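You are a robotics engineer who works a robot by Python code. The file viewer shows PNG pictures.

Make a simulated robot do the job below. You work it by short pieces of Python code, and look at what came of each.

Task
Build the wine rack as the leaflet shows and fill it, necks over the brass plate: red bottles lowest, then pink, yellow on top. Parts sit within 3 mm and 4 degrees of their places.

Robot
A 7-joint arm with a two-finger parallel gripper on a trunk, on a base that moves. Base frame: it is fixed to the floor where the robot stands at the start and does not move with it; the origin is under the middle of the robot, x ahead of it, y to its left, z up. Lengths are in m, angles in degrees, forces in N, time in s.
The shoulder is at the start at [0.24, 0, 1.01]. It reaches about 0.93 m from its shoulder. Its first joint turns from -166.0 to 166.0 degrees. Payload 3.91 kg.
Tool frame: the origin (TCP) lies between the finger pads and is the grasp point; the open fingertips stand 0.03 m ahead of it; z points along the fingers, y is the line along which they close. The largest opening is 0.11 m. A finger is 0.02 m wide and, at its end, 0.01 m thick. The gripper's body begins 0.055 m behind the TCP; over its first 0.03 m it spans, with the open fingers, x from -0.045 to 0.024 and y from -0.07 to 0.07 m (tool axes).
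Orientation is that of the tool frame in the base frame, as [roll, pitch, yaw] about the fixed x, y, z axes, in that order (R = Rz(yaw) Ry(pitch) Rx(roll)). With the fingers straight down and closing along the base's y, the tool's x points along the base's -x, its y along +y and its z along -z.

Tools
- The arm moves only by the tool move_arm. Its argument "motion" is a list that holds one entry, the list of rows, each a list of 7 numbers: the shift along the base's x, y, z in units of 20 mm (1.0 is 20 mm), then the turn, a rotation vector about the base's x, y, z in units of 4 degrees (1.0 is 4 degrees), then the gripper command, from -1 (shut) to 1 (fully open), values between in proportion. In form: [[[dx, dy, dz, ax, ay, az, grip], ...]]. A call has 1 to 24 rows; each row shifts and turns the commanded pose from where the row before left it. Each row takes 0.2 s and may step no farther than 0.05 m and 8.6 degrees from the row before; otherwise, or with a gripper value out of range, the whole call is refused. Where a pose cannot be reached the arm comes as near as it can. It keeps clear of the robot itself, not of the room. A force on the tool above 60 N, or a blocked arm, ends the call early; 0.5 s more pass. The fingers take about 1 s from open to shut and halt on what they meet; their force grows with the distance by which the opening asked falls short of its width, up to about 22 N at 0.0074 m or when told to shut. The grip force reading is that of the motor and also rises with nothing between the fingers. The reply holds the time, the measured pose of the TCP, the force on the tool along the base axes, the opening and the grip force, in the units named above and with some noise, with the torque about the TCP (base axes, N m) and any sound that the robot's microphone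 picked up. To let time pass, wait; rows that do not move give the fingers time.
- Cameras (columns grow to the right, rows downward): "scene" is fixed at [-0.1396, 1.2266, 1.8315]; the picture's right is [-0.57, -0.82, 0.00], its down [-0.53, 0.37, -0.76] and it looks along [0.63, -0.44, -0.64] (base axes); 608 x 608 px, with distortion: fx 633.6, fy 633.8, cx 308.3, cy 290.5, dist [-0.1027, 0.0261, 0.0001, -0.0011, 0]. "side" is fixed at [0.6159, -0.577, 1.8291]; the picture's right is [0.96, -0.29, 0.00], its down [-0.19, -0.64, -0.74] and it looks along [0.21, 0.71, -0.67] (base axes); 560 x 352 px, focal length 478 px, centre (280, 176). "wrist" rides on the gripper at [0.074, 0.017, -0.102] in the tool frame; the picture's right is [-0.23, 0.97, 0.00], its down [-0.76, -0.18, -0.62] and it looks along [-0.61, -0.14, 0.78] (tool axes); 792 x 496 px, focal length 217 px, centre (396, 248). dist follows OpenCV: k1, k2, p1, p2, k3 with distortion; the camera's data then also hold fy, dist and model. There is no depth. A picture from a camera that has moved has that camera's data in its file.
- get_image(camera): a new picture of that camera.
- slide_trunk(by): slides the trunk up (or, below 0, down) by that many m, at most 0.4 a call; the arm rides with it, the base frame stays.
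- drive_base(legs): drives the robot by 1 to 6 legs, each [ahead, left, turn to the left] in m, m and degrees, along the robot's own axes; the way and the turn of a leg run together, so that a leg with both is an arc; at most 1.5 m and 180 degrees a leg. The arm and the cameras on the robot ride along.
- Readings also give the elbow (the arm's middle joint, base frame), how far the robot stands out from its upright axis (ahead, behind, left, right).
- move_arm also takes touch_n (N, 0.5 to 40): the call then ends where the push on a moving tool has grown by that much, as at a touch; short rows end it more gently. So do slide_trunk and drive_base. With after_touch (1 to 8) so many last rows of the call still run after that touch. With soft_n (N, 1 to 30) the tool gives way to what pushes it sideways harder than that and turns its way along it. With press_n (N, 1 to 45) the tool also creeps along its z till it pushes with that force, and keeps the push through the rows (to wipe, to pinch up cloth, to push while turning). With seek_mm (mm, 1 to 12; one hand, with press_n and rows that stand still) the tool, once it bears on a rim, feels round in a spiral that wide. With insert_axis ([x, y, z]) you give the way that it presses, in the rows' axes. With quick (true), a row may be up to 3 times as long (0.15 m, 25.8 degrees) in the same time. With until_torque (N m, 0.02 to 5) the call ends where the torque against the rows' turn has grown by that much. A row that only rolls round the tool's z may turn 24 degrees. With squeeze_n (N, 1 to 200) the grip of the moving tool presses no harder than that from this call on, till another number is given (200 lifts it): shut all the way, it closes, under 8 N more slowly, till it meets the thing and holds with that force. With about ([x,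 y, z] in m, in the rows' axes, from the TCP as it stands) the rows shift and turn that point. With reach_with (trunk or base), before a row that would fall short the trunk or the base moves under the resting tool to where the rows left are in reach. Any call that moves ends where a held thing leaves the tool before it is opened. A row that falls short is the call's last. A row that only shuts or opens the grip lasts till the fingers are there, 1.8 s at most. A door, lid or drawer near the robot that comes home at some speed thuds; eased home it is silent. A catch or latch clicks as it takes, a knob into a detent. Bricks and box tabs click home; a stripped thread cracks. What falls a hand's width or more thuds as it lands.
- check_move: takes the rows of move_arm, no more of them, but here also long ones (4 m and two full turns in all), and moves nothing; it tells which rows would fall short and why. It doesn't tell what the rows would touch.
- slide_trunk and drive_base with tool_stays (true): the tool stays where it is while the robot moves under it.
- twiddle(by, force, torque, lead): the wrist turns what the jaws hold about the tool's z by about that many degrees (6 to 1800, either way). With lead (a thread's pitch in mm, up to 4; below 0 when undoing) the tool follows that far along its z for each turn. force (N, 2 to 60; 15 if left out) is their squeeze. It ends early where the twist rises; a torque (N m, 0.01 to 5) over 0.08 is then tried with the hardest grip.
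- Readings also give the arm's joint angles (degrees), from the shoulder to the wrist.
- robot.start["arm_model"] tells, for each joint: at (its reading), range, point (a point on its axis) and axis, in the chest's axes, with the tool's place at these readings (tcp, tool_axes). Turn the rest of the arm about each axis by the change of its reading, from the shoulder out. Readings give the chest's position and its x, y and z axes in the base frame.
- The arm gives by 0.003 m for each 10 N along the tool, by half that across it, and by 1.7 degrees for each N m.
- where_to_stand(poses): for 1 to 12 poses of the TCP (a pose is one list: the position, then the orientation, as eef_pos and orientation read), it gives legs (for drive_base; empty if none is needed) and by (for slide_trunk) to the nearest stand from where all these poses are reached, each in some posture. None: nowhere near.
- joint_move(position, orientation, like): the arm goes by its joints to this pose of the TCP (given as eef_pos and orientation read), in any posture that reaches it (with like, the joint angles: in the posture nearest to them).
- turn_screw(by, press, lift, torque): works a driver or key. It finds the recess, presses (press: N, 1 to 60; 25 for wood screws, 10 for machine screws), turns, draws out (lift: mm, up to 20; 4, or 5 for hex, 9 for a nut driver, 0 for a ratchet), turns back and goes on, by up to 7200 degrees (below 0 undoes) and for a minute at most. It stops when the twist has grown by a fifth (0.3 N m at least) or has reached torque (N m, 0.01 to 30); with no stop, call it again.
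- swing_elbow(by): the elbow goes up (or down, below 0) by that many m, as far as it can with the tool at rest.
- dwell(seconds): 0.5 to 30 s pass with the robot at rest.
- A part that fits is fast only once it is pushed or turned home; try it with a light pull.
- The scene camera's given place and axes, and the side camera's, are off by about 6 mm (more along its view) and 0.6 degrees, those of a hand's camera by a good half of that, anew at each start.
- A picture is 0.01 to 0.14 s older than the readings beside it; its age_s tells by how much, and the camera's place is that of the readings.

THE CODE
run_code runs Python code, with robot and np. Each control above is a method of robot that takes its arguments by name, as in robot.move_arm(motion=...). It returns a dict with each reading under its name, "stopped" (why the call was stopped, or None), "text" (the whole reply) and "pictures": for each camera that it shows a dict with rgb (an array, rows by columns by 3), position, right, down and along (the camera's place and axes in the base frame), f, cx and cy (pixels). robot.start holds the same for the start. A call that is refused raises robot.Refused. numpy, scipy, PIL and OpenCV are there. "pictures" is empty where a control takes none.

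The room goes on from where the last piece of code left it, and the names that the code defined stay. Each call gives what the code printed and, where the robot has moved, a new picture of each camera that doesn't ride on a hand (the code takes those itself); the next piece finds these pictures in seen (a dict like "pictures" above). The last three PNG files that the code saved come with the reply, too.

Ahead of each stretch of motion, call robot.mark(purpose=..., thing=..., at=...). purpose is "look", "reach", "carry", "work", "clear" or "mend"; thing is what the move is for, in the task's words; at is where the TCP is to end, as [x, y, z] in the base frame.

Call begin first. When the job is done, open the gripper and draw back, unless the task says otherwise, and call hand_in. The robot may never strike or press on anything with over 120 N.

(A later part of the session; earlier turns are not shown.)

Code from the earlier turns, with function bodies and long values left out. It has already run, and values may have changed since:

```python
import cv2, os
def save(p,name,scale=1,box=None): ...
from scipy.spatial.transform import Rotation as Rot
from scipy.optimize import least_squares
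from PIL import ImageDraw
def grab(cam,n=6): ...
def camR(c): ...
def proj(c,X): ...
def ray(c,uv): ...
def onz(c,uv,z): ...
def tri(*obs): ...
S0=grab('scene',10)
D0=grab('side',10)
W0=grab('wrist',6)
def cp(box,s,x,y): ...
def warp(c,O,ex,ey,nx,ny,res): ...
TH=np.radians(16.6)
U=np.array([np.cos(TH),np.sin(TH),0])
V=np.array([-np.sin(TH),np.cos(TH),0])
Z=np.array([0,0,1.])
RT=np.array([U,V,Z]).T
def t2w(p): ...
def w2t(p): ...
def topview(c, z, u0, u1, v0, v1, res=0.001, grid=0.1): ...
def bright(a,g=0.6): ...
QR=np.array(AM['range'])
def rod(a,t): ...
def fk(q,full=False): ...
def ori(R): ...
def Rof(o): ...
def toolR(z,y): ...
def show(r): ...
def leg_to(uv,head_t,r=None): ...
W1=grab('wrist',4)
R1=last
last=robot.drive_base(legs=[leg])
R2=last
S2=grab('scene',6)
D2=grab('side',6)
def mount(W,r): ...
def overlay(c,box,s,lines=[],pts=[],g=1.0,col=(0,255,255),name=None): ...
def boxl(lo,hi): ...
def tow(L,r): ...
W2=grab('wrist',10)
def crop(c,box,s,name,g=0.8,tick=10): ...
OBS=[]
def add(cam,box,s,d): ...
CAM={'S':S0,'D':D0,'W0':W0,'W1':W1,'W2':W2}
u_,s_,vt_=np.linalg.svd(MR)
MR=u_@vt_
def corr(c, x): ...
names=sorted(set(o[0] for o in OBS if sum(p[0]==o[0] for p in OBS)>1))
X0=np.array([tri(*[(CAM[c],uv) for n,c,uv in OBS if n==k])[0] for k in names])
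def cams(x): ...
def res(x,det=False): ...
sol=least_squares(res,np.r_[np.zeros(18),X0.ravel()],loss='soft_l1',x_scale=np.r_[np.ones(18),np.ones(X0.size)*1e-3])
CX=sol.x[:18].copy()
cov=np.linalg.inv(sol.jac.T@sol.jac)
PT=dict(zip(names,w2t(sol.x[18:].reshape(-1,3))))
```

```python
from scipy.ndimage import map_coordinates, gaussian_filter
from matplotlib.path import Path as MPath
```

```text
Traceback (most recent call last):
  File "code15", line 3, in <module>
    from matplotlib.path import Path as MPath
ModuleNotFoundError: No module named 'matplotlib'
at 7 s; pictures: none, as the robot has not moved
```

```python
src_fit='''
from scipy.ndimage import map_coordinates, gaussian_filter
class Prism:
    # profile (s,z) extruded by t; frame: origin O (world), axes A (columns: s, n, z)
    def __init__(s,name,prof,t,O,A): s.name=name;s.prof=np.array(prof,float);s.t=t;s.O=np.array(O,float);s.A=A
    def edges(s):
        P=s.prof;n=len(P);E=[]
        for sg in(-1,1):
            a=np.c_[P[:,0],np.full(n,sg*s.t/2),P[:,1]];E.append(np.stack([a,np.roll(a,-1,0)],1))
        E.append(np.stack([np.c_[P[:,0],np.full(n,-s.t/2),P[:,1]],np.c_[P[:,0],np.full(n,s.t/2),P[:,1]]],1))
        return np.concatenate(E)@s.A.T+s.O
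    def blocks(s,C,X,eps=0.0004):
        o=s.A.T@(C-s.O);d=(X-s.O)@s.A-o
        lo=np.array([s.prof[:,0].min()+eps,-s.t/2+eps,s.prof[:,1].min()+eps]);hi=np.array([s.prof[:,0].max()-eps,s.t/2-eps,s.prof[:,1].max()-eps])
        d=np.where(np.abs(d)<1e-9,1e-9,d);t0=(lo-o)/d;t1=(hi-o)/d
        a=np.maximum(np.minimum(t0,t1).max(1),0);b=np.minimum(np.maximum(t0,t1).min(1),1)
        hit=a<b;out=np.zeros(len(X),bool)
        if hit.any():
            r=0.0002;p0=s.prof.min(0)-0.002;sz=((s.prof.max(0)-p0+0.002)/r).astype(int)
            m=np.zeros((sz[1],sz[0]),np.uint8);cv2.fillPoly(m,[np.round((s.prof-p0)/r).astype(np.int32)],1);m=cv2.erode(m,np.ones((5,5),np.uint8))
            tt=a[hit,None]+(b-a)[hit,None]*np.linspace(0,1,30);q=o+tt[...,None]*d[hit][:,None,:]
            i=np.clip(np.round((q[...,0]-p0[0])/r).astype(int),0,sz[0]-1);j=np.clip(np.round((q[...,2]-p0[1])/r).astype(int),0,sz[1]-1)
            out[hit]=m[j,i].any(1)
        return out
def frame(yaw):
    return RT@Rot.from_euler('z',yaw,degrees=True).as_matrix()
def notch_bottom(L,N,nw,nd): return [(-L/2,0),(-N/2-nw/2,0),(-N/2-nw/2,nd),(-N/2+nw/2,nd),(-N/2+nw/2,0),(N/2-nw/2,0),(N/2-nw/2,nd),(N/2+nw/2,nd),(N/2+nw/2,0),(L/2,0)]
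def prof_top(L,N,nw,nd,H,mid=[]): return [(L/2,H),(N/2+nw/2,H),(N/2+nw/2,H-nd),(N/2-nw/2,H-nd),(N/2-nw/2,H)]+mid+[(-N/2+nw/2,H),(-N/2+nw/2,H-nd),(-N/2-nw/2,H-nd),(-N/2-nw/2,H),(-L/2,H)]
def prof(kind,p):
    if kind=='side': return notch_bottom(p['Ls'],p['Ns'],p['nw'],p['nd'])+prof_top(p['Ls'],p['Ns'],p['nw'],p['nd'],p['Hs'])
    if kind=='run': return [(-p['Ls']/2,0),(p['Ls']/2,0)]+prof_top(p['Ls'],p['Ns'],p['nw'],p['nd'],p['Hu'])
    k=kind[0];H=p['H'+k];mid=[]
    for c in(p['pitch'],0,-p['pitch']): mid+=[(c+p['w'+k]/2,H),(c+p['f'+k]/2,H-p['d'+k]),(c-p['f'+k]/2,H-p['d'+k]),(c-p['w'+k]/2,H)]
    return notch_bottom(p['Lr'],p['Nr'],p['nw'],p['nd'])+prof_top(p['Lr'],p['Nr'],p['nw'],p['nd'],H,mid)
def slab(name,u,v,z0,du,dv,h,yaw=0): return Prism(name,[(-du/2,0),(du/2,0),(du/2,h),(-du/2,h)],dv,t2w([u,v,z0]),frame(yaw))
BPROF=[(0,0.0265),(0.150,0.0265),(0.160,0.023),(0.170,0.016),(0.176,0.013),(0.232,0.013)]
def bottle_blocks(C,X,B,ax,pad=0.003):
    # B: foot of the bottle, ax: its axis
    out=np.zeros(len(X),bool);d=X-C;Ln=np.linalg.norm(d,axis=1);dn=d/Ln[:,None];bp=np.array(BPROF)
    for h in np.linspace(0.018,0.228,30):
        r=np.interp(h,bp[:,0],bp[:,1])+pad;q=B+ax*h-C;t=dn@q
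        out|=(t>0)&(t<Ln)&(np.linalg.norm(q-dn*t[:,None],axis=1)<r)
    return out
def samples(c,prs,bots=[],occ=[],only=None,mask=None,step=2.0):
    C=c['position'];Hh,Ww=c['rgb'].shape[:2];out=[]
    for k,pr in enumerate(prs):
        if only and not only(pr.name): continue
        E=pr.edges();ok=((E-C)@c['along']>0.02).all(1)
        a=proj(c,E[:,0]);b=proj(c,E[:,1]);Ln=np.linalg.norm(a-b,axis=1)
        for e in np.where(ok&(Ln>3.0)&(Ln<3000))[0]:
            m=1.4/Ln[e];n=max(1,min(int(Ln[e]/step),40))
            for f in (np.linspace(m,1-m,n) if n>1 else [0.5]): out.append((k,e,f))
    if not out: return np.zeros((0,3))
    out=np.array(out);X,_=spts(prs,out);uv=proj(c,X)
    ok=(uv[:,0]>4)&(uv[:,0]<Ww-4)&(uv[:,1]>4)&(uv[:,1]<Hh-4)
    out=out[ok];X=X[ok];uv=uv[ok];ok=np.ones(len(X),bool)
    if len(X)==0: return out
    for pr in list(prs)+list(occ): ok&=~pr.blocks(C,X)
    for B,ax in bots: ok&=~bottle_blocks(C,X,B,ax)
    if mask is not None: ok&=mask[uv[:,1].astype(int),uv[:,0].astype(int)]==0
    return out[ok]
def spts(prs,S):
    X=np.zeros((len(S),3));D=np.zeros((len(S),3))
    for k in np.unique(S[:,0]).astype(int):
        m=S[:,0]==k;E=prs[k].edges()[S[m,1].astype(int)];D[m]=E[:,1]-E[:,0];X[m]=E[:,0]+D[m]*S[m,2:3]
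    return X,D
def lin(c):
    if '_lin' not in c: c['_lin']=(c['rgb']/255.)
    return c['_lin']
def search(c,prs,S,rng=2.0,thr=0.03,sep=1.6):
    X,D=spts(prs,S);uv=proj(c,X);t=proj(c,X+D*1e-3)-uv;t/=np.linalg.norm(t,axis=1)[:,None];n=np.c_[-t[:,1],t[:,0]]
    ks=np.arange(-rng-0.75,rng+0.76,0.25);im=lin(c);pr=0
    for a in(-0.6,0,0.6):
        q=uv[:,None,:]+ks[None,:,None]*n[:,None,:]+a*t[:,None,:]-0.5
        pr=pr+np.stack([cv2.remap(im[...,ch].astype(np.float32),q[...,0].astype(np.float32),q[...,1].astype(np.float32),cv2.INTER_CUBIC) for ch in range(3)],-1)/3
    g=np.linalg.norm(pr[:,4:]-pr[:,:-4],axis=2);kk=ks[2:-2]
    j=g.argmax(1);ok=(j>0)&(j<g.shape[1]-1);j=np.clip(j,1,g.shape[1]-2);i=np.arange(len(j))
    g0,g1,g2=g[i,j-1],g[i,j],g[i,j+1];off=kk[j]+0.25*0.5*(g0-g2)/np.minimum(g0-2*g1+g2,-1e-9)
    ok&=g1>thr
    # drop samples with a parallel neighbour edge too near
    from scipy.spatial import cKDTree
    tr=cKDTree(uv);eid=S[:,0]*1000+S[:,1]
    for a,b in tr.query_pairs(sep+1.2):
        if eid[a]!=eid[b] and abs(t[a]@t[b])>0.9 and 0.3<abs((uv[a]-uv[b])@n[a])<sep and abs((uv[a]-uv[b])@t[a])<1.3: ok[a]=ok[b]=False
    return S[ok],(uv+off[:,None]*n)[ok],n[ok],np.clip(g1[ok]/0.15,0.3,1)
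def drawS(c,prs,box,s,name,g=0.8,bots=[],occ=[],mask=None,ret=False):
    S=samples(c,prs,bots,occ,mask=mask,step=0.8);im=overlay(c,box,s,g=g);d=ImageDraw.Draw(im)
    if len(S):
        X,D=spts(prs,S)
        for x,y in (proj(c,X)-box[:2])*s: d.rectangle([x-.5,y-.5,x+.5,y+.5],fill=(0,255,255))
    if name: im.save(name)
    return im
'''
exec(src_fit)
PAR=dict(t=0.014,nw=0.017,nd=0.006,Ls=0.205,Ns=0.155,Hs=0.070,Hu=0.021,Lr=0.32,Nr=0.27,Hl=0.039,Hd=0.039,pitch=0.08,wl=0.03,fl=0.012,dl=0.01,wd=0.07,fd=0.02,dd=0.022,
 zt=0.8035,zm=0.8118,zb=0.8227,ru=0.4621,rv=-0.5157,ryaw=0.1,bu=0.4621,bdu=0.249,bdv=0.345,
 su=0.1438,sv=-0.8984,sp=0.036,syaw=0.0,lu=0.0731,lv=-0.2496,lp=0.036,lyaw=0.15,
 msu=0.1438,msv=-0.9884,msdu=0.205,msdv=0.236,mlu=0.163,mlv=-0.2496,mldu=0.236,mldv=0.31)
def world(p,skip=()):
    L=[]
    L.append(slab('base',p['bu'],p['rv'],p['zt'],p['bdu'],p['bdv'],p['zb']-p['zt'],p['ryaw']))
    A=frame(p['ryaw']);O=t2w([p['ru'],p['rv'],p['zb']])
    for nm,sg in(('runL',1),('runR',-1)): L.append(Prism(nm,prof('run',p),p['t'],O+A[:,1]*sg*p['Nr']/2,A))
    A=frame(p['syaw'])
    for i in range(6): L.append(Prism('side%d'%i,prof('side',p),p['t'],t2w([p['su']+p.get('su%d'%i,0),p['sv']+p.get('sv%d'%i,0),p['zm']])-A[:,1]*i*p['sp'],frame(p['syaw']+p.get('sy%d'%i,0))))
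    A=frame(p['lyaw']+90)
    for i in range(6): L.append(Prism('rail%d'%i,prof('light' if i<3 else 'dark',p),p['t'],t2w([p['lu']+p.get('lu%d'%i,0),p['lv']+p.get('lv%d'%i,0),p['zm']])-A[:,1]*i*p['lp'],frame(p['lyaw']+90+p.get('ly%d'%i,0))))
    L.append(slab('matS',p['msu'],p['msv'],p['zt'],p['msdu'],p['msdv'],p['zm']-p['zt'],p['syaw']))
    L.append(slab('matL',p['mlu'],p['mlv'],p['zt'],p['mldu'],p['mldv'],p['zm']-p['zt'],p['lyaw']))
    return [x for x in L if x.name not in skip]
BOT={k:PT[k].copy() for k in PT if k[:3] in('red','pin','yel')}
bots=[(t2w([v[0],v[1],0.8035]),Z) for v in BOT.values()]
LEAF=Prism('leaf',[(0.276,0.8035),(0.284,0.8035),(0.436,1.068),(0.428,1.068)],0.425,t2w([0,-0.969,0]),frame(0))
GM=np.zeros((496,792),np.uint8)
cv2.fillPoly(GM,[np.array([(0,496),(60,496),(180,380),(215,315),(236,300),(270,248),(285,238),(302,213),(316,213),(328,242),(305,297),(500,270),(474,212),(474,180),(496,176),(514,196),(532,197),(585,250),(616,274),(612,295),(635,325),(700,390),(792,470),(792,496)])],1)
cs=cams(CX);Wd=world(PAR)
drawS(cs['S'],Wd,(105,240,315,535),4.5,'a.png',bots=bots,occ=[LEAF])
drawS(cs['W2'],Wd,(360,0,710,260),4,'b.png',bots=bots,occ=[LEAF],mask=GM)
drawS(cs['W0'],Wd,(470,55,690,250),5,'c.png',bots=bots,occ=[LEAF],mask=GM)
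```

```text
at 7 s; pictures: a.png, b.png, c.png
```

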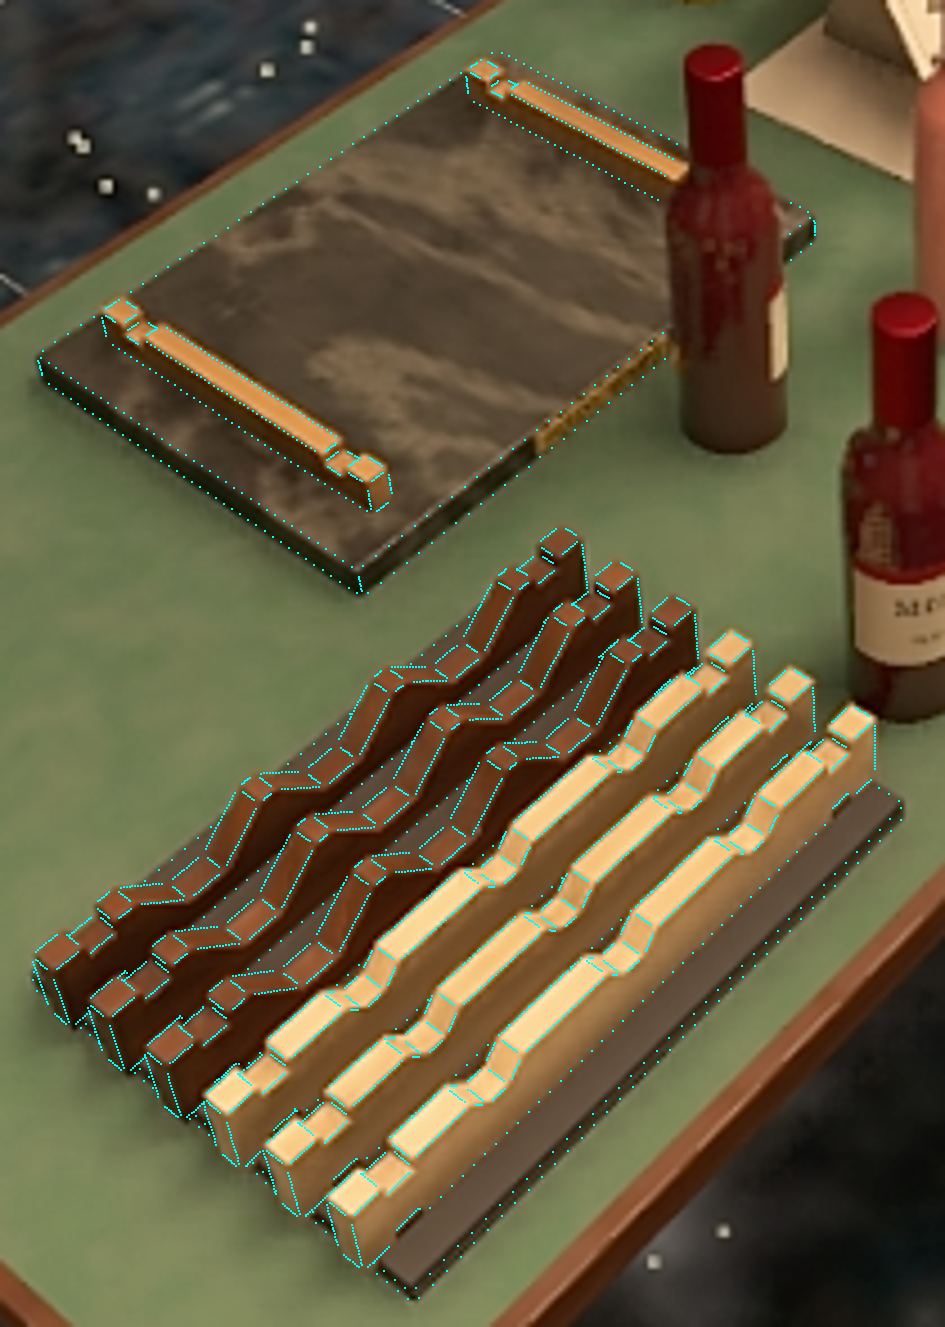

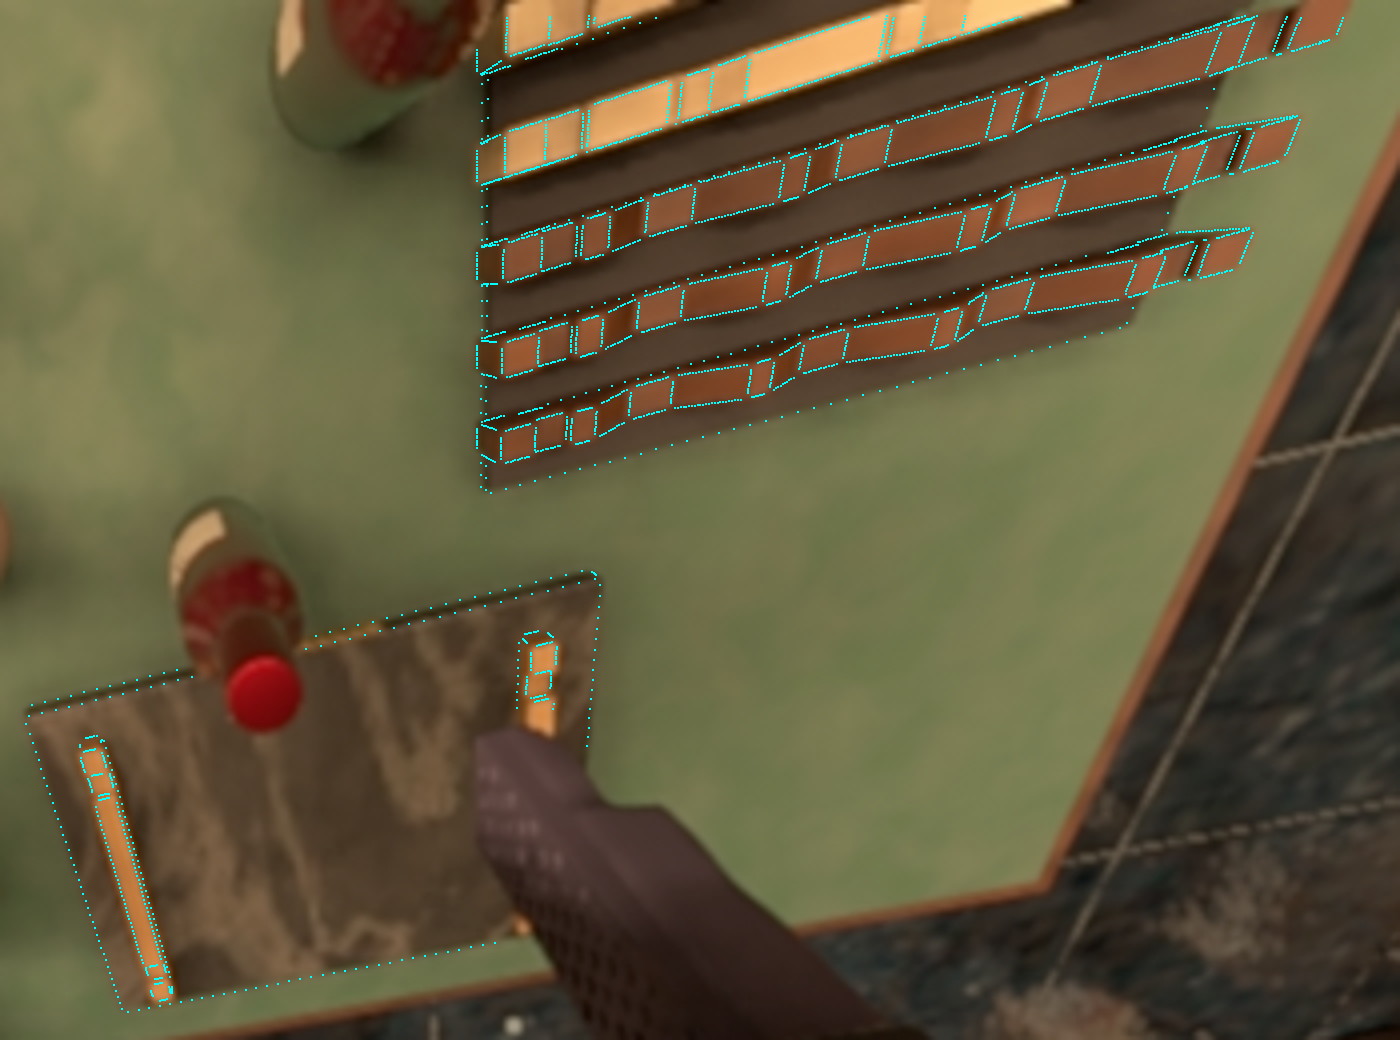

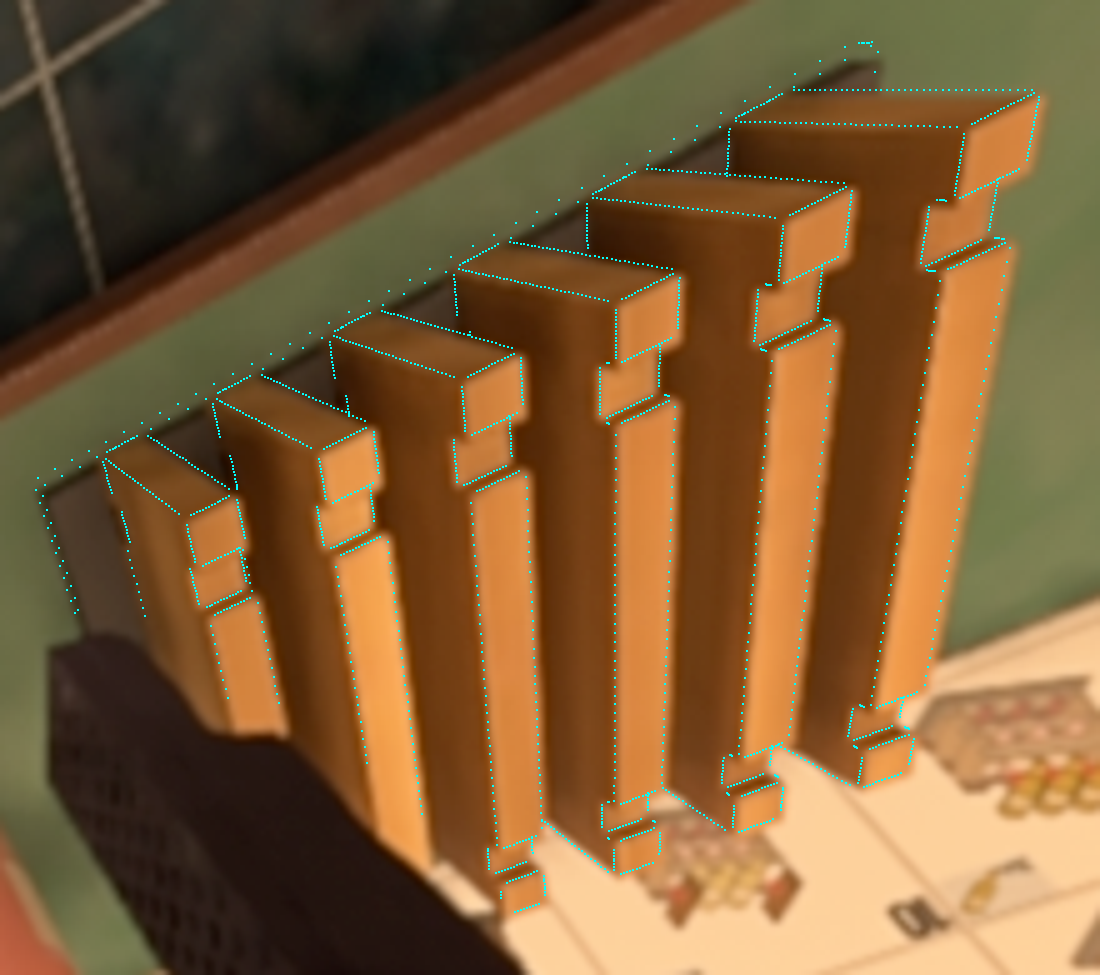

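```python
def prof(kind,p):
    if kind=='side': return notch_bottom(p['Ls'],p['Ns'],p['nw'],p['nb'])+prof_top(p['Ls'],p['Ns'],p['nw'],p['nd'],p['Hs'])
    if kind=='run': return [(-p['Ls']/2,0),(p['Ls']/2,0)]+prof_top(p['Ls'],p['Ns'],p['nw'],p['nd'],p['Hu'])
    k=kind[0];H=p['H'+k];mid=[]
    for c in(p['pitch'],0,-p['pitch']): mid+=[(c+p['w'+k]/2,H),(c+p['f'+k]/2,H-p['d'+k]),(c-p['f'+k]/2,H-p['d'+k]),(c-p['w'+k]/2,H)]
    return notch_bottom(p['Lr'],p['Nr'],p['nw'],p['nb'])+prof_top(p['Lr'],p['Nr'],p['nw'],p['nd'],H,mid)
PAR.update(nb=0.005,msdu=0.2,zt=0.806,zm=0.812,dd=0.02,fd=0.022)
CAM['S']=S0;CAM['D']=D2
MASK={'W0':GM,'W1':GM,'W2':GM}
SKIP={}
def fitall(PAR,CX,keys,views,iters=3,rng=2.0,freecam=True,prior=None,wfun=None,verbose=True):
    PAR=dict(PAR);CX=CX.copy();wfun=wfun or (lambda p,v:world(p,SKIP.get(v,())))
    sc=np.array([0.2 if 'yaw' in k or k[:2] in('sy','ly') else 0.001 for k in keys]);p0=np.array([PAR.get(k,0) for k in keys])
    for it in range(iters):
        cs=cams(CX);data={}
        for v in views:
            Wd=wfun(PAR,v);S=samples(cs[v],Wd,VB.get(v,bots),[LEAF],mask=MASK.get(v))
            if len(S): data[v]=search(cs[v],Wd,S,rng=rng if it<iters-1 else min(rng,1.25))
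        def f(x,det=False):
            p=dict(PAR);p.update(zip(keys,x[:len(keys)]*sc));cx=x[len(keys):] if freecam else CX;cs=cams(cx);r=[]
            for v,(S,uv,n,w) in data.items():
                X,_=spts(wfun(p,v),S);e=((proj(cs[v],X)-uv)*n).sum(1);r.append(e*w/0.3)
                if det: print(v,len(e),'med|e| %.2f'%np.median(np.abs(e)),end='; ')
            r.append((x[:len(keys)]-p0/sc)/3*2)
            if freecam: r.append(2*cx/np.array([.4]*3+[4,4,7]+[.4]*3+[4,4,7]+[.25]*3+[2.5,2.5,4]))
            return np.concatenate(r)
        x0=np.r_[np.array([PAR.get(k,0) for k in keys])/sc,CX if freecam else []]
        x=x0.copy()
        for k in range(2):
            r=f(x);J=np.stack([(f(x+np.eye(len(x))[i]*0.01)-r)/0.01 for i in range(len(x))],1);dx=np.zeros(len(x))
            npri=len(x)
            for _ in range(12):
                e=r+J@dx;w=1/(1+e**2);w[-npri:]=1;Hs=J.T@(J*w[:,None]);dx=-np.linalg.solve(Hs,J.T@(w*r))
            x=x+dx
        PAR.update(zip(keys,x[:len(keys)]*sc))
        if freecam: CX=x[len(keys):]
    sd=np.sqrt(np.diag(np.linalg.inv(Hs)))*2
    if verbose:
        f(x,True);print()
        print(', '.join('%s %.4f(%.1f)'%(k,PAR[k],s*(sc[i]*(1000 if sc[i]<.01 else 1))) for i,(k,s) in enumerate(zip(keys,sd))))
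        if freecam: print(CX.reshape(3,6));print(sd[len(keys):].reshape(3,6))
    return PAR,CX
VB={}
import time;t0=time.time()
PAR1,CX1=fitall(PAR,CX,list(PAR.keys()),['S','D','W0','W1','W2'])
print(time.time()-t0)
```

```text
S 2481 med|e| 0.14; D 1116 med|e| 0.09; W0 1164 med|e| 0.15; W1 928 med|e| 0.18; W2 2184 med|e| 0.22; 
t 0.0148(0.0), nw 0.0154(0.1), nd 0.0077(0.1), Ls 0.2038(0.2), Ns 0.1542(0.2), Hs 0.0696(0.3), Hu 0.0228(0.3), Lr 0.3194(0.3), Nr 0.2694(0.2), Hl 0.0380(0.2), Hd 0.0378(0.2), pitch 0.0798(0.1), wl 0.0296(0.4), fl 0.0105(0.4), dl 0.0099(0.3), wd 0.0703(0.3), fd 0.0225(0.3), dd 0.0243(0.3), zt 0.8038(1.4), zm 0.8139(1.4), zb 0.8214(1.4), ru 0.4603(1.0), rv -0.5156(1.2), ryaw 0.1731(0.1), bu 0.4603(1.0), bdu 0.2481(0.4), bdv 0.3479(0.4), su 0.1427(0.9), sv -0.8987(1.1), sp 0.0359(0.0), syaw 0.1302(0.0), lu 0.0713(0.8), lv -0.2500(1.0), lp 0.0358(0.0), lyaw 0.1689(0.0), msu 0.1436(1.1), msv -0.9885(1.2), msdu 0.1999(1.4), msdv 0.2343(0.6), mlu 0.1610(0.8), mlv -0.2496(1.1), mldu 0.2350(0.4), mldv 0.3103(0.8), nb 0.0039(0.6)
[[-0.1105 -0.0862 -0.0099 -3.4963  0.9943 -7.9304]
 [ 0.1927  0.0617 -0.018   1.6624 -1.7562  2.5575]
 [ 0.0395 -0.2009 -0.0027 -0.7497  1.111   0.4476]]
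[[0.0483 0.0455 0.0319 1.2113 1.6835 1.2584]
 [0.0492 0.0542 0.0509 1.5271 1.7255 1.9414]
 [0.026  0.0223 0.0228 1.1039 1.1341 1.2342]]
11.699386358261108
at 7 s; pictures: none, as the robot has not moved
```

```python
GAM=2.2
def lin(c):
    return ((c['rgb']/255.)**GAM*1.3).astype(np.float32)
_search=search
def search(c,prs,S,rng=2.0): return _search(c,prs,S,rng=rng,thr=0.012)
for GAM in (1.6,2.2):
    PAR2,CX2=fitall(PAR1,CX1,list(PAR.keys()),['S','D','W0','W1','W2'],iters=2,rng=1.5)
cs=cams(CX2)
def botl(c,B,ax,prof=None):
    pr=np.array(prof or BPROF);L=[];n=np.cross(ax,B+ax*0.1-c['position']);n/=np.linalg.norm(n);m=np.cross(ax,n)
    for sg in(-1,1): L.append(B+pr[:,:1]*ax+sg*pr[:,1:]*n)
    for h,r in (pr[0],pr[-1]):
        a=np.linspace(0,2*np.pi,30)[:,None];L.append(B+h*ax+r*(np.cos(a)*n+np.sin(a)*m))
    return L
def retri(cs):
    return {k:w2t(tri(*[(cs[c],uv) for n,c,uv in OBS if n==k])[0]) for k in names}
PT=retri(cs);BOT={k:PT[k].copy() for k in PT if k[:3] in('red','pin','yel')};print(BOT)
bots=[(t2w([v[0],v[1],PAR2['zt']]),Z) for v in BOT.values()]
overlay(cs['S'],(240,220,400,410),6,sum([botl(cs['S'],*b) for b in bots],[]),g=0.8,name='a.png')
overlay(cs['D'],(250,170,470,352),6,sum([botl(cs['D'],*b) for b in bots],[]),g=0.8,name='b.png')
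```

```text
S 2528 med|e| 0.13; D 1121 med|e| 0.09; W0 1175 med|e| 0.14; W1 930 med|e| 0.15; W2 2230 med|e| 0.15; 
t 0.0143(0.0), nw 0.0155(0.1), nd 0.0079(0.1), Ls 0.2038(0.2), Ns 0.1544(0.2), Hs 0.0704(0.3), Hu 0.0228(0.3), Lr 0.3191(0.3), Nr 0.2693(0.2), Hl 0.0386(0.2), Hd 0.0385(0.2), pitch 0.0798(0.1), wl 0.0297(0.3), fl 0.0102(0.4), dl 0.0098(0.3), wd 0.0706(0.3), fd 0.0223(0.3), dd 0.0244(0.2), zt 0.8034(1.4), zm 0.8133(1.4), zb 0.8216(1.4), ru 0.4591(1.0), rv -0.5155(1.2), ryaw 0.1828(0.1), bu 0.4592(1.0), bdu 0.2481(0.4), bdv 0.3476(0.4), su 0.1415(0.9), sv -0.8985(1.1), sp 0.0359(0.0), syaw 0.1451(0.0), lu 0.0701(0.8), lv -0.2500(1.0), lp 0.0358(0.0), lyaw 0.1579(0.0), msu 0.1428(1.1), msv -0.9882(1.2), msdu 0.2006(1.5), msdv 0.2341(0.6), mlu 0.1602(0.8), mlv -0.2500(1.1), mldu 0.2352(0.4), mldv 0.3088(0.7), nb 0.0041(0.6)
[[-0.1142 -0.0881 -0.0188 -2.6158  1.5085 -8.589 ]
 [ 0.1931  0.0336  0.0049 -0.0929 -1.5751  2.0412]
 [ 0.0559 -0.2086  0.0052 -1.0698  0.1711 -0.2567]]
[[0.0482 0.045  0.0319 1.2013 1.6814 1.266 ]
 [0.05   0.0559 0.0522 1.5543 1.7411 1.965 ]
 [0.0254 0.0218 0.0226 1.1028 1.1319 1.2323]]
S 2499 med|e| 0.13; D 1096 med|e| 0.08; W0 1153 med|e| 0.13; W1 920 med|e| 0.17; W2 2145 med|e| 0.13; 
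t 0.0139(0.0), nw 0.0156(0.2), nd 0.0079(0.1), Ls 0.2037(0.2), Ns 0.1545(0.2), Hs 0.0709(0.4), Hu 0.0228(0.3), Lr 0.3190(0.4), Nr 0.2692(0.3), Hl 0.0391(0.3), Hd 0.0390(0.3), pitch 0.0798(0.1), wl 0.0298(0.3), fl 0.0101(0.4), dl 0.0098(0.3), wd 0.0707(0.4), fd 0.0222(0.4), dd 0.0243(0.3), zt 0.8032(1.4), zm 0.8131(1.4), zb 0.8219(1.4), ru 0.4590(1.0), rv -0.5154(1.2), ryaw 0.1866(0.1), bu 0.4593(1.0), bdu 0.2484(0.5), bdv 0.3471(0.6), su 0.1413(0.9), sv -0.8983(1.1), sp 0.0359(0.0), syaw 0.1555(0.0), lu 0.0699(0.8), lv -0.2499(1.0), lp 0.0359(0.0), lyaw 0.1579(0.0), msu 0.1426(1.2), msv -0.9880(1.2), msdu 0.2008(1.8), msdv 0.2342(0.8), mlu 0.1603(0.9), mlv -0.2503(1.1), mldu 0.2357(0.5), mldv 0.3096(0.9), nb 0.0044(0.7)
[[-0.1282 -0.0668 -0.0355 -1.9888  1.8005 -9.0404]
 [ 0.1937 -0.0005  0.0309 -1.1848 -1.8698  1.4458]
 [ 0.0758 -0.2158  0.009  -1.0479  0.0177 -0.6444]]
[[0.0524 0.0494 0.0343 1.3058 1.7531 1.3452]
 [0.0534 0.0617 0.0561 1.6554 1.8038 2.1061]
 [0.0265 0.0221 0.0228 1.1058 1.141  1.2407]]
{'pinkA': array([ 0.2312, -0.6926,  1.0357]), 'pinkB': array([ 0.171 , -1.1879,  1.0361]), 'pinkC': array([ 0.5367, -1.225 ,  1.0355]), 'redA': array([ 0.2749, -0.5519,  1.0359]), 'redB': array([ 0.0951, -0.4689,  1.0343]), 'redC': array([ 0.5905, -0.947 ,  1.0365]), 'yelA': array([ 0.0979, -0.7281,  1.0374]), 'yelB': array([ 0.0654, -1.2337,  1.0362]), 'yelC': array([ 0.5565, -0.8374,  1.036 ])}
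at 7 s; pictures: a.png, b.png
```

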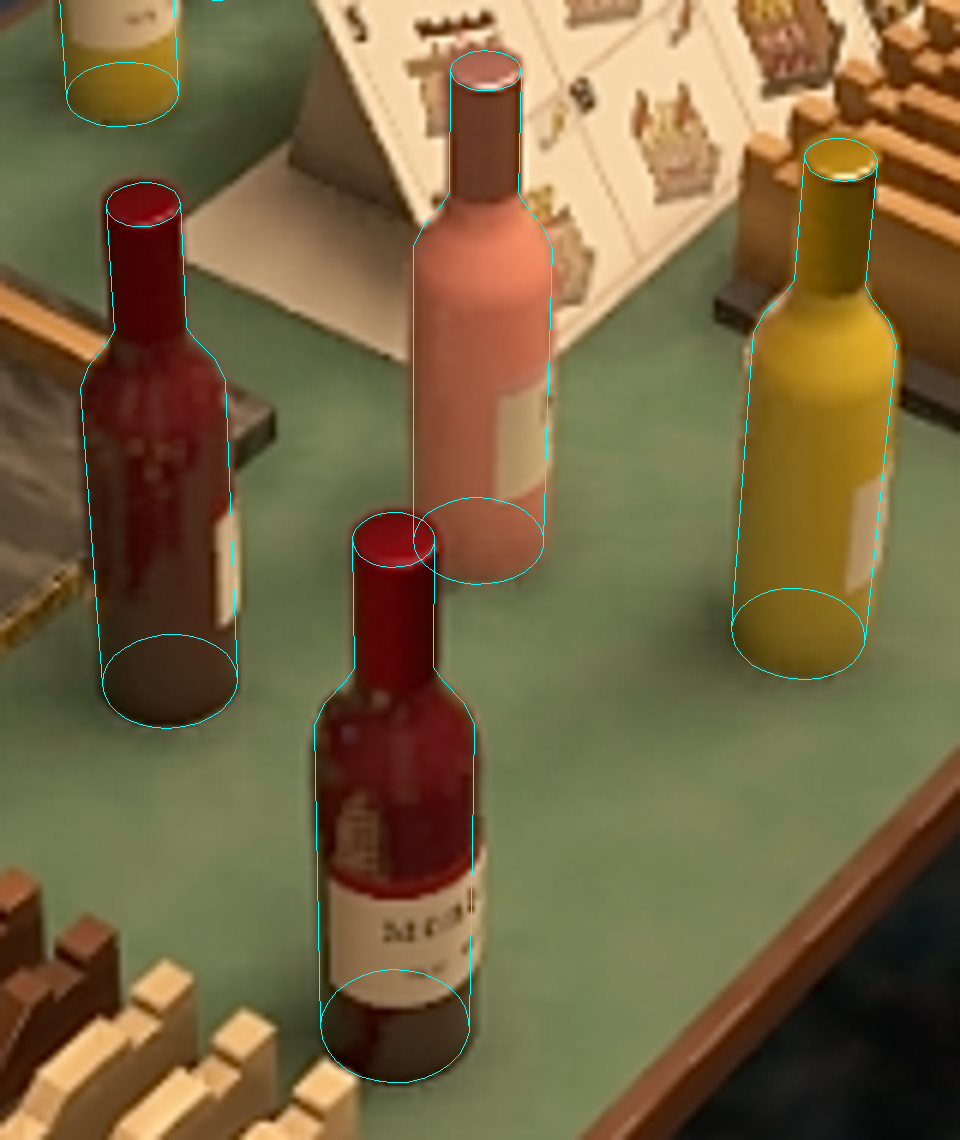

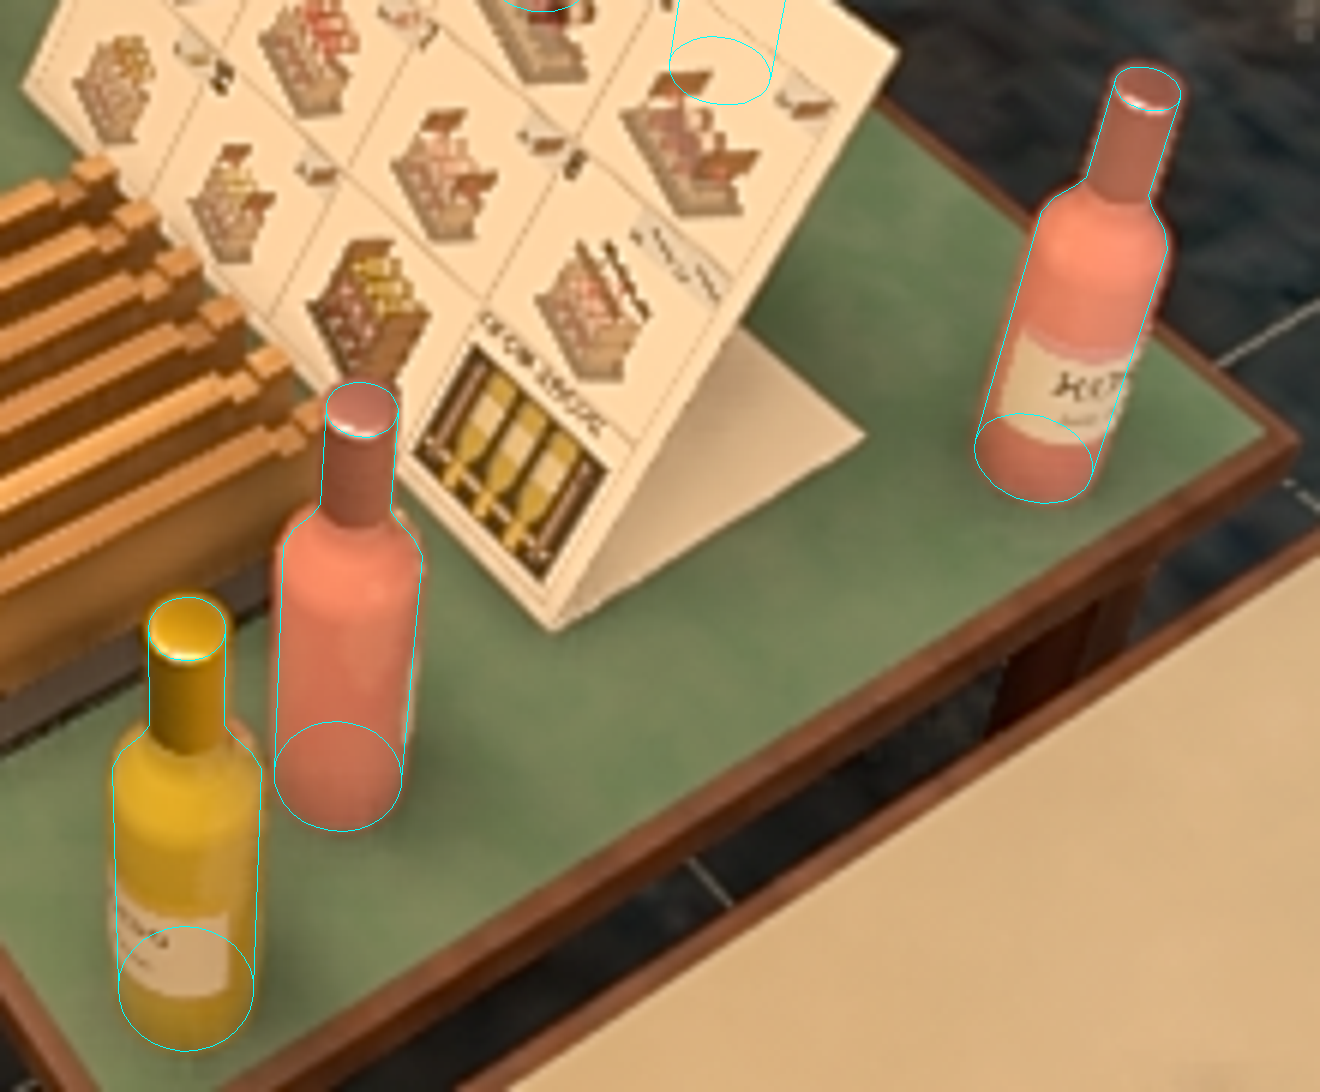

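```python
PAR=PAR2;CX=CX2
def basepos(r=None):
    r=r or last;cx=np.array(r['chest axes'][0]);return np.array(r['chest position'])-0.14*cx,np.arctan2(cx[1],cx[0])
def stand(poses):
    a=robot.where_to_stand(poses=poses)
    if not a.get('legs'): return a['text']
    c,h=basepos();c=c.copy()
    for l in a['legs']:
        th=np.radians(l[2]);g=h+th/2;c[:2]+=np.sinc(th/2/np.pi)*np.array([[np.cos(g),-np.sin(g)],[np.sin(g),np.cos(g)]])@l[:2];h+=th
    return a['text'].replace('\n',' '),w2t(c)[:2],np.degrees(h-TH)
def pose(uvz,R): return [float(x) for x in t2w(uvz)]+[float(x) for x in ori(R)]
print(stand([pose([0.537,-0.515,0.87],toolR(-Z,U))]))
print(stand([pose([0.59,-0.947,1.0],toolR(-Z,U))]))
print(stand([pose([0.59,-0.947,0.92],toolR(V*0.87-Z*0.5,U))]))
print(stand([pose([0.59,-0.947,0.92],toolR(-U*0.87-Z*0.5,V))]))
print(stand([pose([0.59,-0.947,0.92],toolR(-U,V))]))
cs=cams(CX)
print(w2t(onz(cs['S'],(469,582),0.01)),w2t(onz(cs['D'],(100,320),0.01)))
```

```text
('legs: [[0.225, 0.0, 0.0]] by: 0.0', array([-0.2123, -0.5501]), np.float64(-0.40511375840577823))
('legs: [[0.3, -0.15, 0.0]] by: 0.0', array([-0.1383, -0.7006]), np.float64(-0.40511375840577823))
('legs: [[0.3, -0.3, 0.0]] by: 0.0', array([-0.1394, -0.8506]), np.float64(-0.40511375840577823))
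legs: None
by: None
code19:17: UserWarning: Gimbal lock detected. Setting third angle to zero since it is not possible to uniquely determine all angles.
  print(stand([pose([0.59,-0.947,0.92],toolR(-U,V))]))
legs: None
by: None
[-0.3162 -0.7235  0.01  ] [-0.2929 -0.3789  0.01  ]
at 7 s; pictures: scene, side
```

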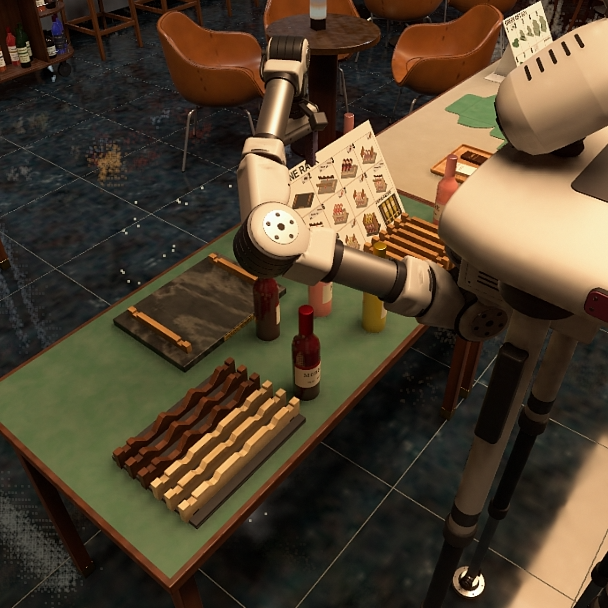

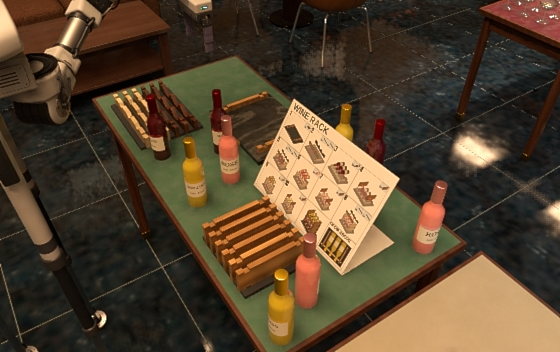

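```python
import warnings;warnings.filterwarnings('ignore')
for u in (0.40,0.48,0.56,0.62,0.68,0.74,0.8,0.9):
    print(u,stand([pose([u,-0.55,1.0],toolR(-Z,U))]))
```

```text
0.4 ('legs: [[0.075, 0.0, 0.0]] by: 0.0', array([-0.3623, -0.549 ]), np.float64(-0.40511375840577823))
0.48 ('legs: [[0.15, 0.0, 0.0]] by: 0.0', array([-0.2873, -0.5495]), np.float64(-0.40511375840577823))
0.56 ('legs: [[0.225, 0.0, 0.0]] by: 0.0', array([-0.2123, -0.5501]), np.float64(-0.40511375840577823))
0.62 ('legs: [[0.3, 0.0, 0.0]] by: 0.0', array([-0.1373, -0.5506]), np.float64(-0.40511375840577823))
0.68 ('legs: [[0.3, 0.0, 0.0]] by: 0.0', array([-0.1373, -0.5506]), np.float64(-0.40511375840577823))
0.74 ('legs: [[0.3, 0.0, 0.0]] by: 0.0', array([-0.1373, -0.5506]), np.float64(-0.40511375840577823))
0.8 legs: None
by: None
0.9 ('legs: [[1.2, 0.9, 0.0], [0.0, 0.0, -60.0]] by: 0.0', array([0.7691, 0.343 ]), np.float64(-60.40511375840577))
at 7 s; pictures: scene, side
```

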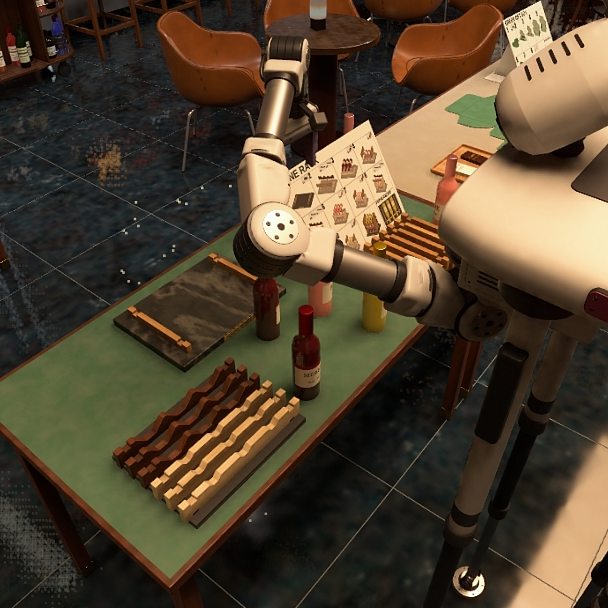

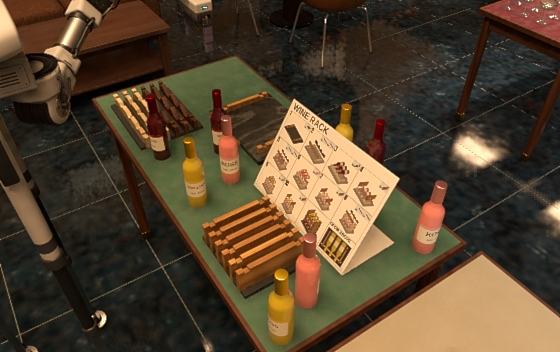

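```python
src_plan='''
def Rz(a): c,s=np.cos(a),np.sin(a);return np.array([[c,-s,0],[s,c,0],[0,0,1.]])
def Ry(a): c,s=np.cos(a),np.sin(a);return np.array([[c,0,s],[0,1.,0],[-s,0,c]])
E0=np.array([0.0353,0,-0.36]);F0=np.array([-0.0353,0,-0.36]);DF=np.diag([-1.,1,-1]);LL=np.linalg.norm(E0);DEL=2*np.arctan2(0.0353,0.36)
# everything below in the table frame; st=(u,v,heading deg,shoulder z) of the base
def shoulder(st): h=np.radians(st[2]);return np.array([st[0]+0.24*np.cos(h),st[1]+0.24*np.sin(h),st[3]])
def fkt(q,st):
    a=np.radians(q);S=shoulder(st);R1=Rz(np.radians(st[2])-a[0]);R2=R1@Ry(-a[1]);R3=R2@Rz(-a[2]);E=S+R3@E0;R4=R3@Ry(-a[3]);W=E+R4@F0
    R5=R4@Rz(-a[4]);R6=R5@Ry(-a[5]);R7=R6@Rz(-a[6]);R=R7@DF
    return W+0.205*R[:,2],R,dict(S=S,E=E,W=W,R1=R1,R2=R2,R3=R3,R4=R4,R5=R5,R6=R6)
def zyz(M):
    # M=Rz(-a)Ry(-b)Rz(-c)
    out=[]
    b=np.arccos(np.clip(M[2,2],-1,1));A=np.arctan2(M[1,2],M[0,2]);C=np.arctan2(M[2,1],-M[2,0])
    for A_,b_,C_ in((A,b,C),(A+np.pi,-b,C+np.pi)): out.append(np.degrees((np.array([-A_,-b_,-C_])+np.pi)%(2*np.pi)-np.pi))
    return out
def ik(p,R,st,psi):
    # psi: 0 elbow up, +90 elbow to the left
    S=shoulder(st);W=p-0.205*R[:,2];w=W-S;d=np.linalg.norm(w)
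    if d>2*LL*0.999: return []
    q4=np.pi-2*np.arcsin(d/2/LL)+DEL;n=w/d;up=Z-n*n[2];up/=np.linalg.norm(up);lf=np.cross(up,n)
    e=np.cos(np.radians(psi))*up+np.sin(np.radians(psi))*lf
    w0=E0+Ry(-q4)@F0;n0=w0/np.linalg.norm(w0);e0=E0-n0*(E0@n0);e0/=np.linalg.norm(e0)
    R3=np.array([n,e,np.cross(n,e)]).T@np.array([n0,e0,np.cross(n0,e0)])
    out=[]
    for a in zyz(Rz(-np.radians(st[2]))@R3):
        for b in zyz((R3@Ry(-q4)).T@R@DF): out.append(np.r_[a,np.degrees(q4),b])
    return out
def jm(q): return np.minimum(q-QR[:,0],QR[:,1]-q).min()
def psi_of(q,st):
    _,_,k=fkt(q,st);n=k['W']-k['S'];n/=np.linalg.norm(n);up=Z-n*n[2];up/=np.linalg.norm(up);lf=np.cross(up,n);e=k['E']-k['S'];return np.degrees(np.arctan2(e@lf,e@up))
def hand_sph(w):
    L=[(0,0,-0.17,0.043),(0,0,-0.15,0.043),(0,0,-0.13,0.04)]
    for y in np.linspace(-0.046,0.046,7):
        for z in(-0.067,-0.085,-0.103):
            for x in(-0.012,0.012): L.append((x,y,z,0.014))
    for y in(-0.015,0,0.015):
        for z in(-0.068,-0.085,-0.1): L.append((-0.033,y,z,0.014))
    L+=[(0.083,0.019,-0.112,0.021),(0.06,0.014,-0.122,0.011),(0.045,0.01,-0.128,0.012)]
    n=len(L)
    for sg in(-1,1):
        for x in(-0.005,0.005):
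            for z in(0.025,0.017,0.009): L.append((x,sg*(w/2+0.005),z,0.0055))
        for z in(-0.005,-0.018,-0.031,-0.044,-0.057):
            for x in(-0.003,0.003): L.append((x,sg*(w/2+0.008),z,0.0085))
    return np.array(L),n
def arm_sph(q,st):
    p,R,k=fkt(q,st);S,E,W=k['S'],k['E'],k['W'];L=[np.r_[S,0.07]]
    for t,r in((.08,.06),(.13,.058),(.18,.045),(.23,.045),(.28,.058)): L.append(np.r_[S+k['R3']@[0,0,-t],r])
    for s in(-.02,.02): L.append(np.r_[E+k['R3'][:,1]*s,0.065])
    for t,r in((.29,.058),(.245,.055),(.2,.042),(.165,.04),(.13,.04),(.095,.046),(.06,.05)): L.append(np.r_[W+k['R4']@[0,0,t],r])
    for s in(-.02,.02): L.append(np.r_[W+k['R5'][:,1]*s,0.048])
    return np.array(L),p,R
def sd_box(P,c,h,R=None):
    q=P-c
    if R is not None: q=q@R
    q=np.abs(q)-h;return np.linalg.norm(np.maximum(q,0),axis=1)+np.minimum(q.max(1),0)
def sd_cyl(P,B,a,h0,h1,r):
    q=P-B;t=q@a;rr=np.linalg.norm(q-t[:,None]*a,axis=1);d=np.c_[rr-r,np.abs(t-(h0+h1)/2)-(h1-h0)/2]
    return np.linalg.norm(np.maximum(d,0),axis=1)+np.minimum(d.max(1),0)
def sd_bot(P,B,a): return np.min([sd_cyl(P,B,a,0,0.153,0.028),sd_cyl(P,B,a,0.15,0.164,0.0245),sd_cyl(P,B,a,0.16,0.172,0.019),sd_cyl(P,B,a,0.16,0.233,0.0138)],0)
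def sdf(P,env,skip=()):
    return {k:(sd_bot(P,*o[1:]) if o[0]=='bot' else sd_box(P,*o[1:])) for k,o in env.items() if k not in skip}
def clear(Sp,env,skip=()):
    best=(9,None)
    for k,d in sdf(Sp[:,:3],env,skip).items():
        m=(d-Sp[:,3]).min()
        if m<best[0]: best=(round(float(m),4),k)
    return best
def place_sph(L,p,R): return np.c_[L[:,:3]@R.T+p,L[:,3]]
def body_env(st):
    R=Rz(np.radians(st[2]));c=np.array([st[0],st[1],st[3]])
    return {'torso':('box',c+R@[0.0,0,0.22],np.array([0.31,0.22,0.09]),R),'legs':('box',c+R@[0,0,-0.35],np.array([0.16,0.19,0.45]),R)}
'''
exec(src_plan)
def stof(r=None):
    r=r or last;c,h=basepos(r);c=w2t(c);return np.array([c[0],c[1],np.degrees(h-TH),r['chest position'][2]])
st=stof();p,R,k=fkt(last['joint angles'],st);print(st,p,w2t(last['eef_pos']),k['E'],w2t(last['elbow']),ori(RT@R),psi_of(last['joint angles'],st))
print([q for q in ik(p,R,st,psi_of(last['joint angles'],st)) if jm(q)>0])
# check the body's outline
cs=cams(CX);S2c=corr(S2,CX[:6]);D2c=corr(D2,CX[6:12])
def sph_overlay(c,Sp,box,s,name,extra=[]):
    im=overlay(c,box,s,extra,g=0.7,col=(255,255,0));d=ImageDraw.Draw(im);X=t2w(Sp[:,:3]);uv=(proj(c,X)-box[:2])*s;z=(X-c['position'])@c['along']
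    for (x,y),r in zip(uv,Sp[:,3]*c['f']/z*s): d.ellipse([x-r,y-r,x+r,y+r],outline=(0,255,255))
    im.save(name)
A,p,R=arm_sph(last['joint angles'],st);Sp=np.r_[A,place_sph(hand_sph(0.11)[0],p,R)]
ex=[]
for o in body_env(st).values(): ex+=[t2w(l@o[3].T+o[1]) for l in boxl(-o[2],o[2])]
sph_overlay(S2c,Sp,(200,0,608,608),2,'a.png',ex)
st0=stof(robot.start);A,p,R=arm_sph(robot.start['joint angles'],st0);Sp=np.r_[A,place_sph(hand_sph(0.11)[0],p,R)]
sph_overlay(corr(D0,CX[6:12]),Sp,(0,130,270,352),4.5,'b.png')
overlay(D2c,(0,0,270,352),3,ex,g=0.7,name='c.png')
```

```text
[-0.4373 -0.5485 -0.4051  1.1592] [ 0.2281 -0.5872  1.2531] [ 0.2287 -0.5867  1.2538] [ 0.0414 -0.3192  1.3024] [ 0.0434 -0.3186  1.3023] [-179.9472   -0.0307 -163.8475] 91.73597279874417
[array([ -49.8,  110.7,   61.1,   99. , -117.2, -113. ,  -60.2]), array([-49.8, 110.7,  61.1,  99. ,  62.8, 113. , 119.8])]
at 7 s; pictures: a.png, b.png, c.png
```

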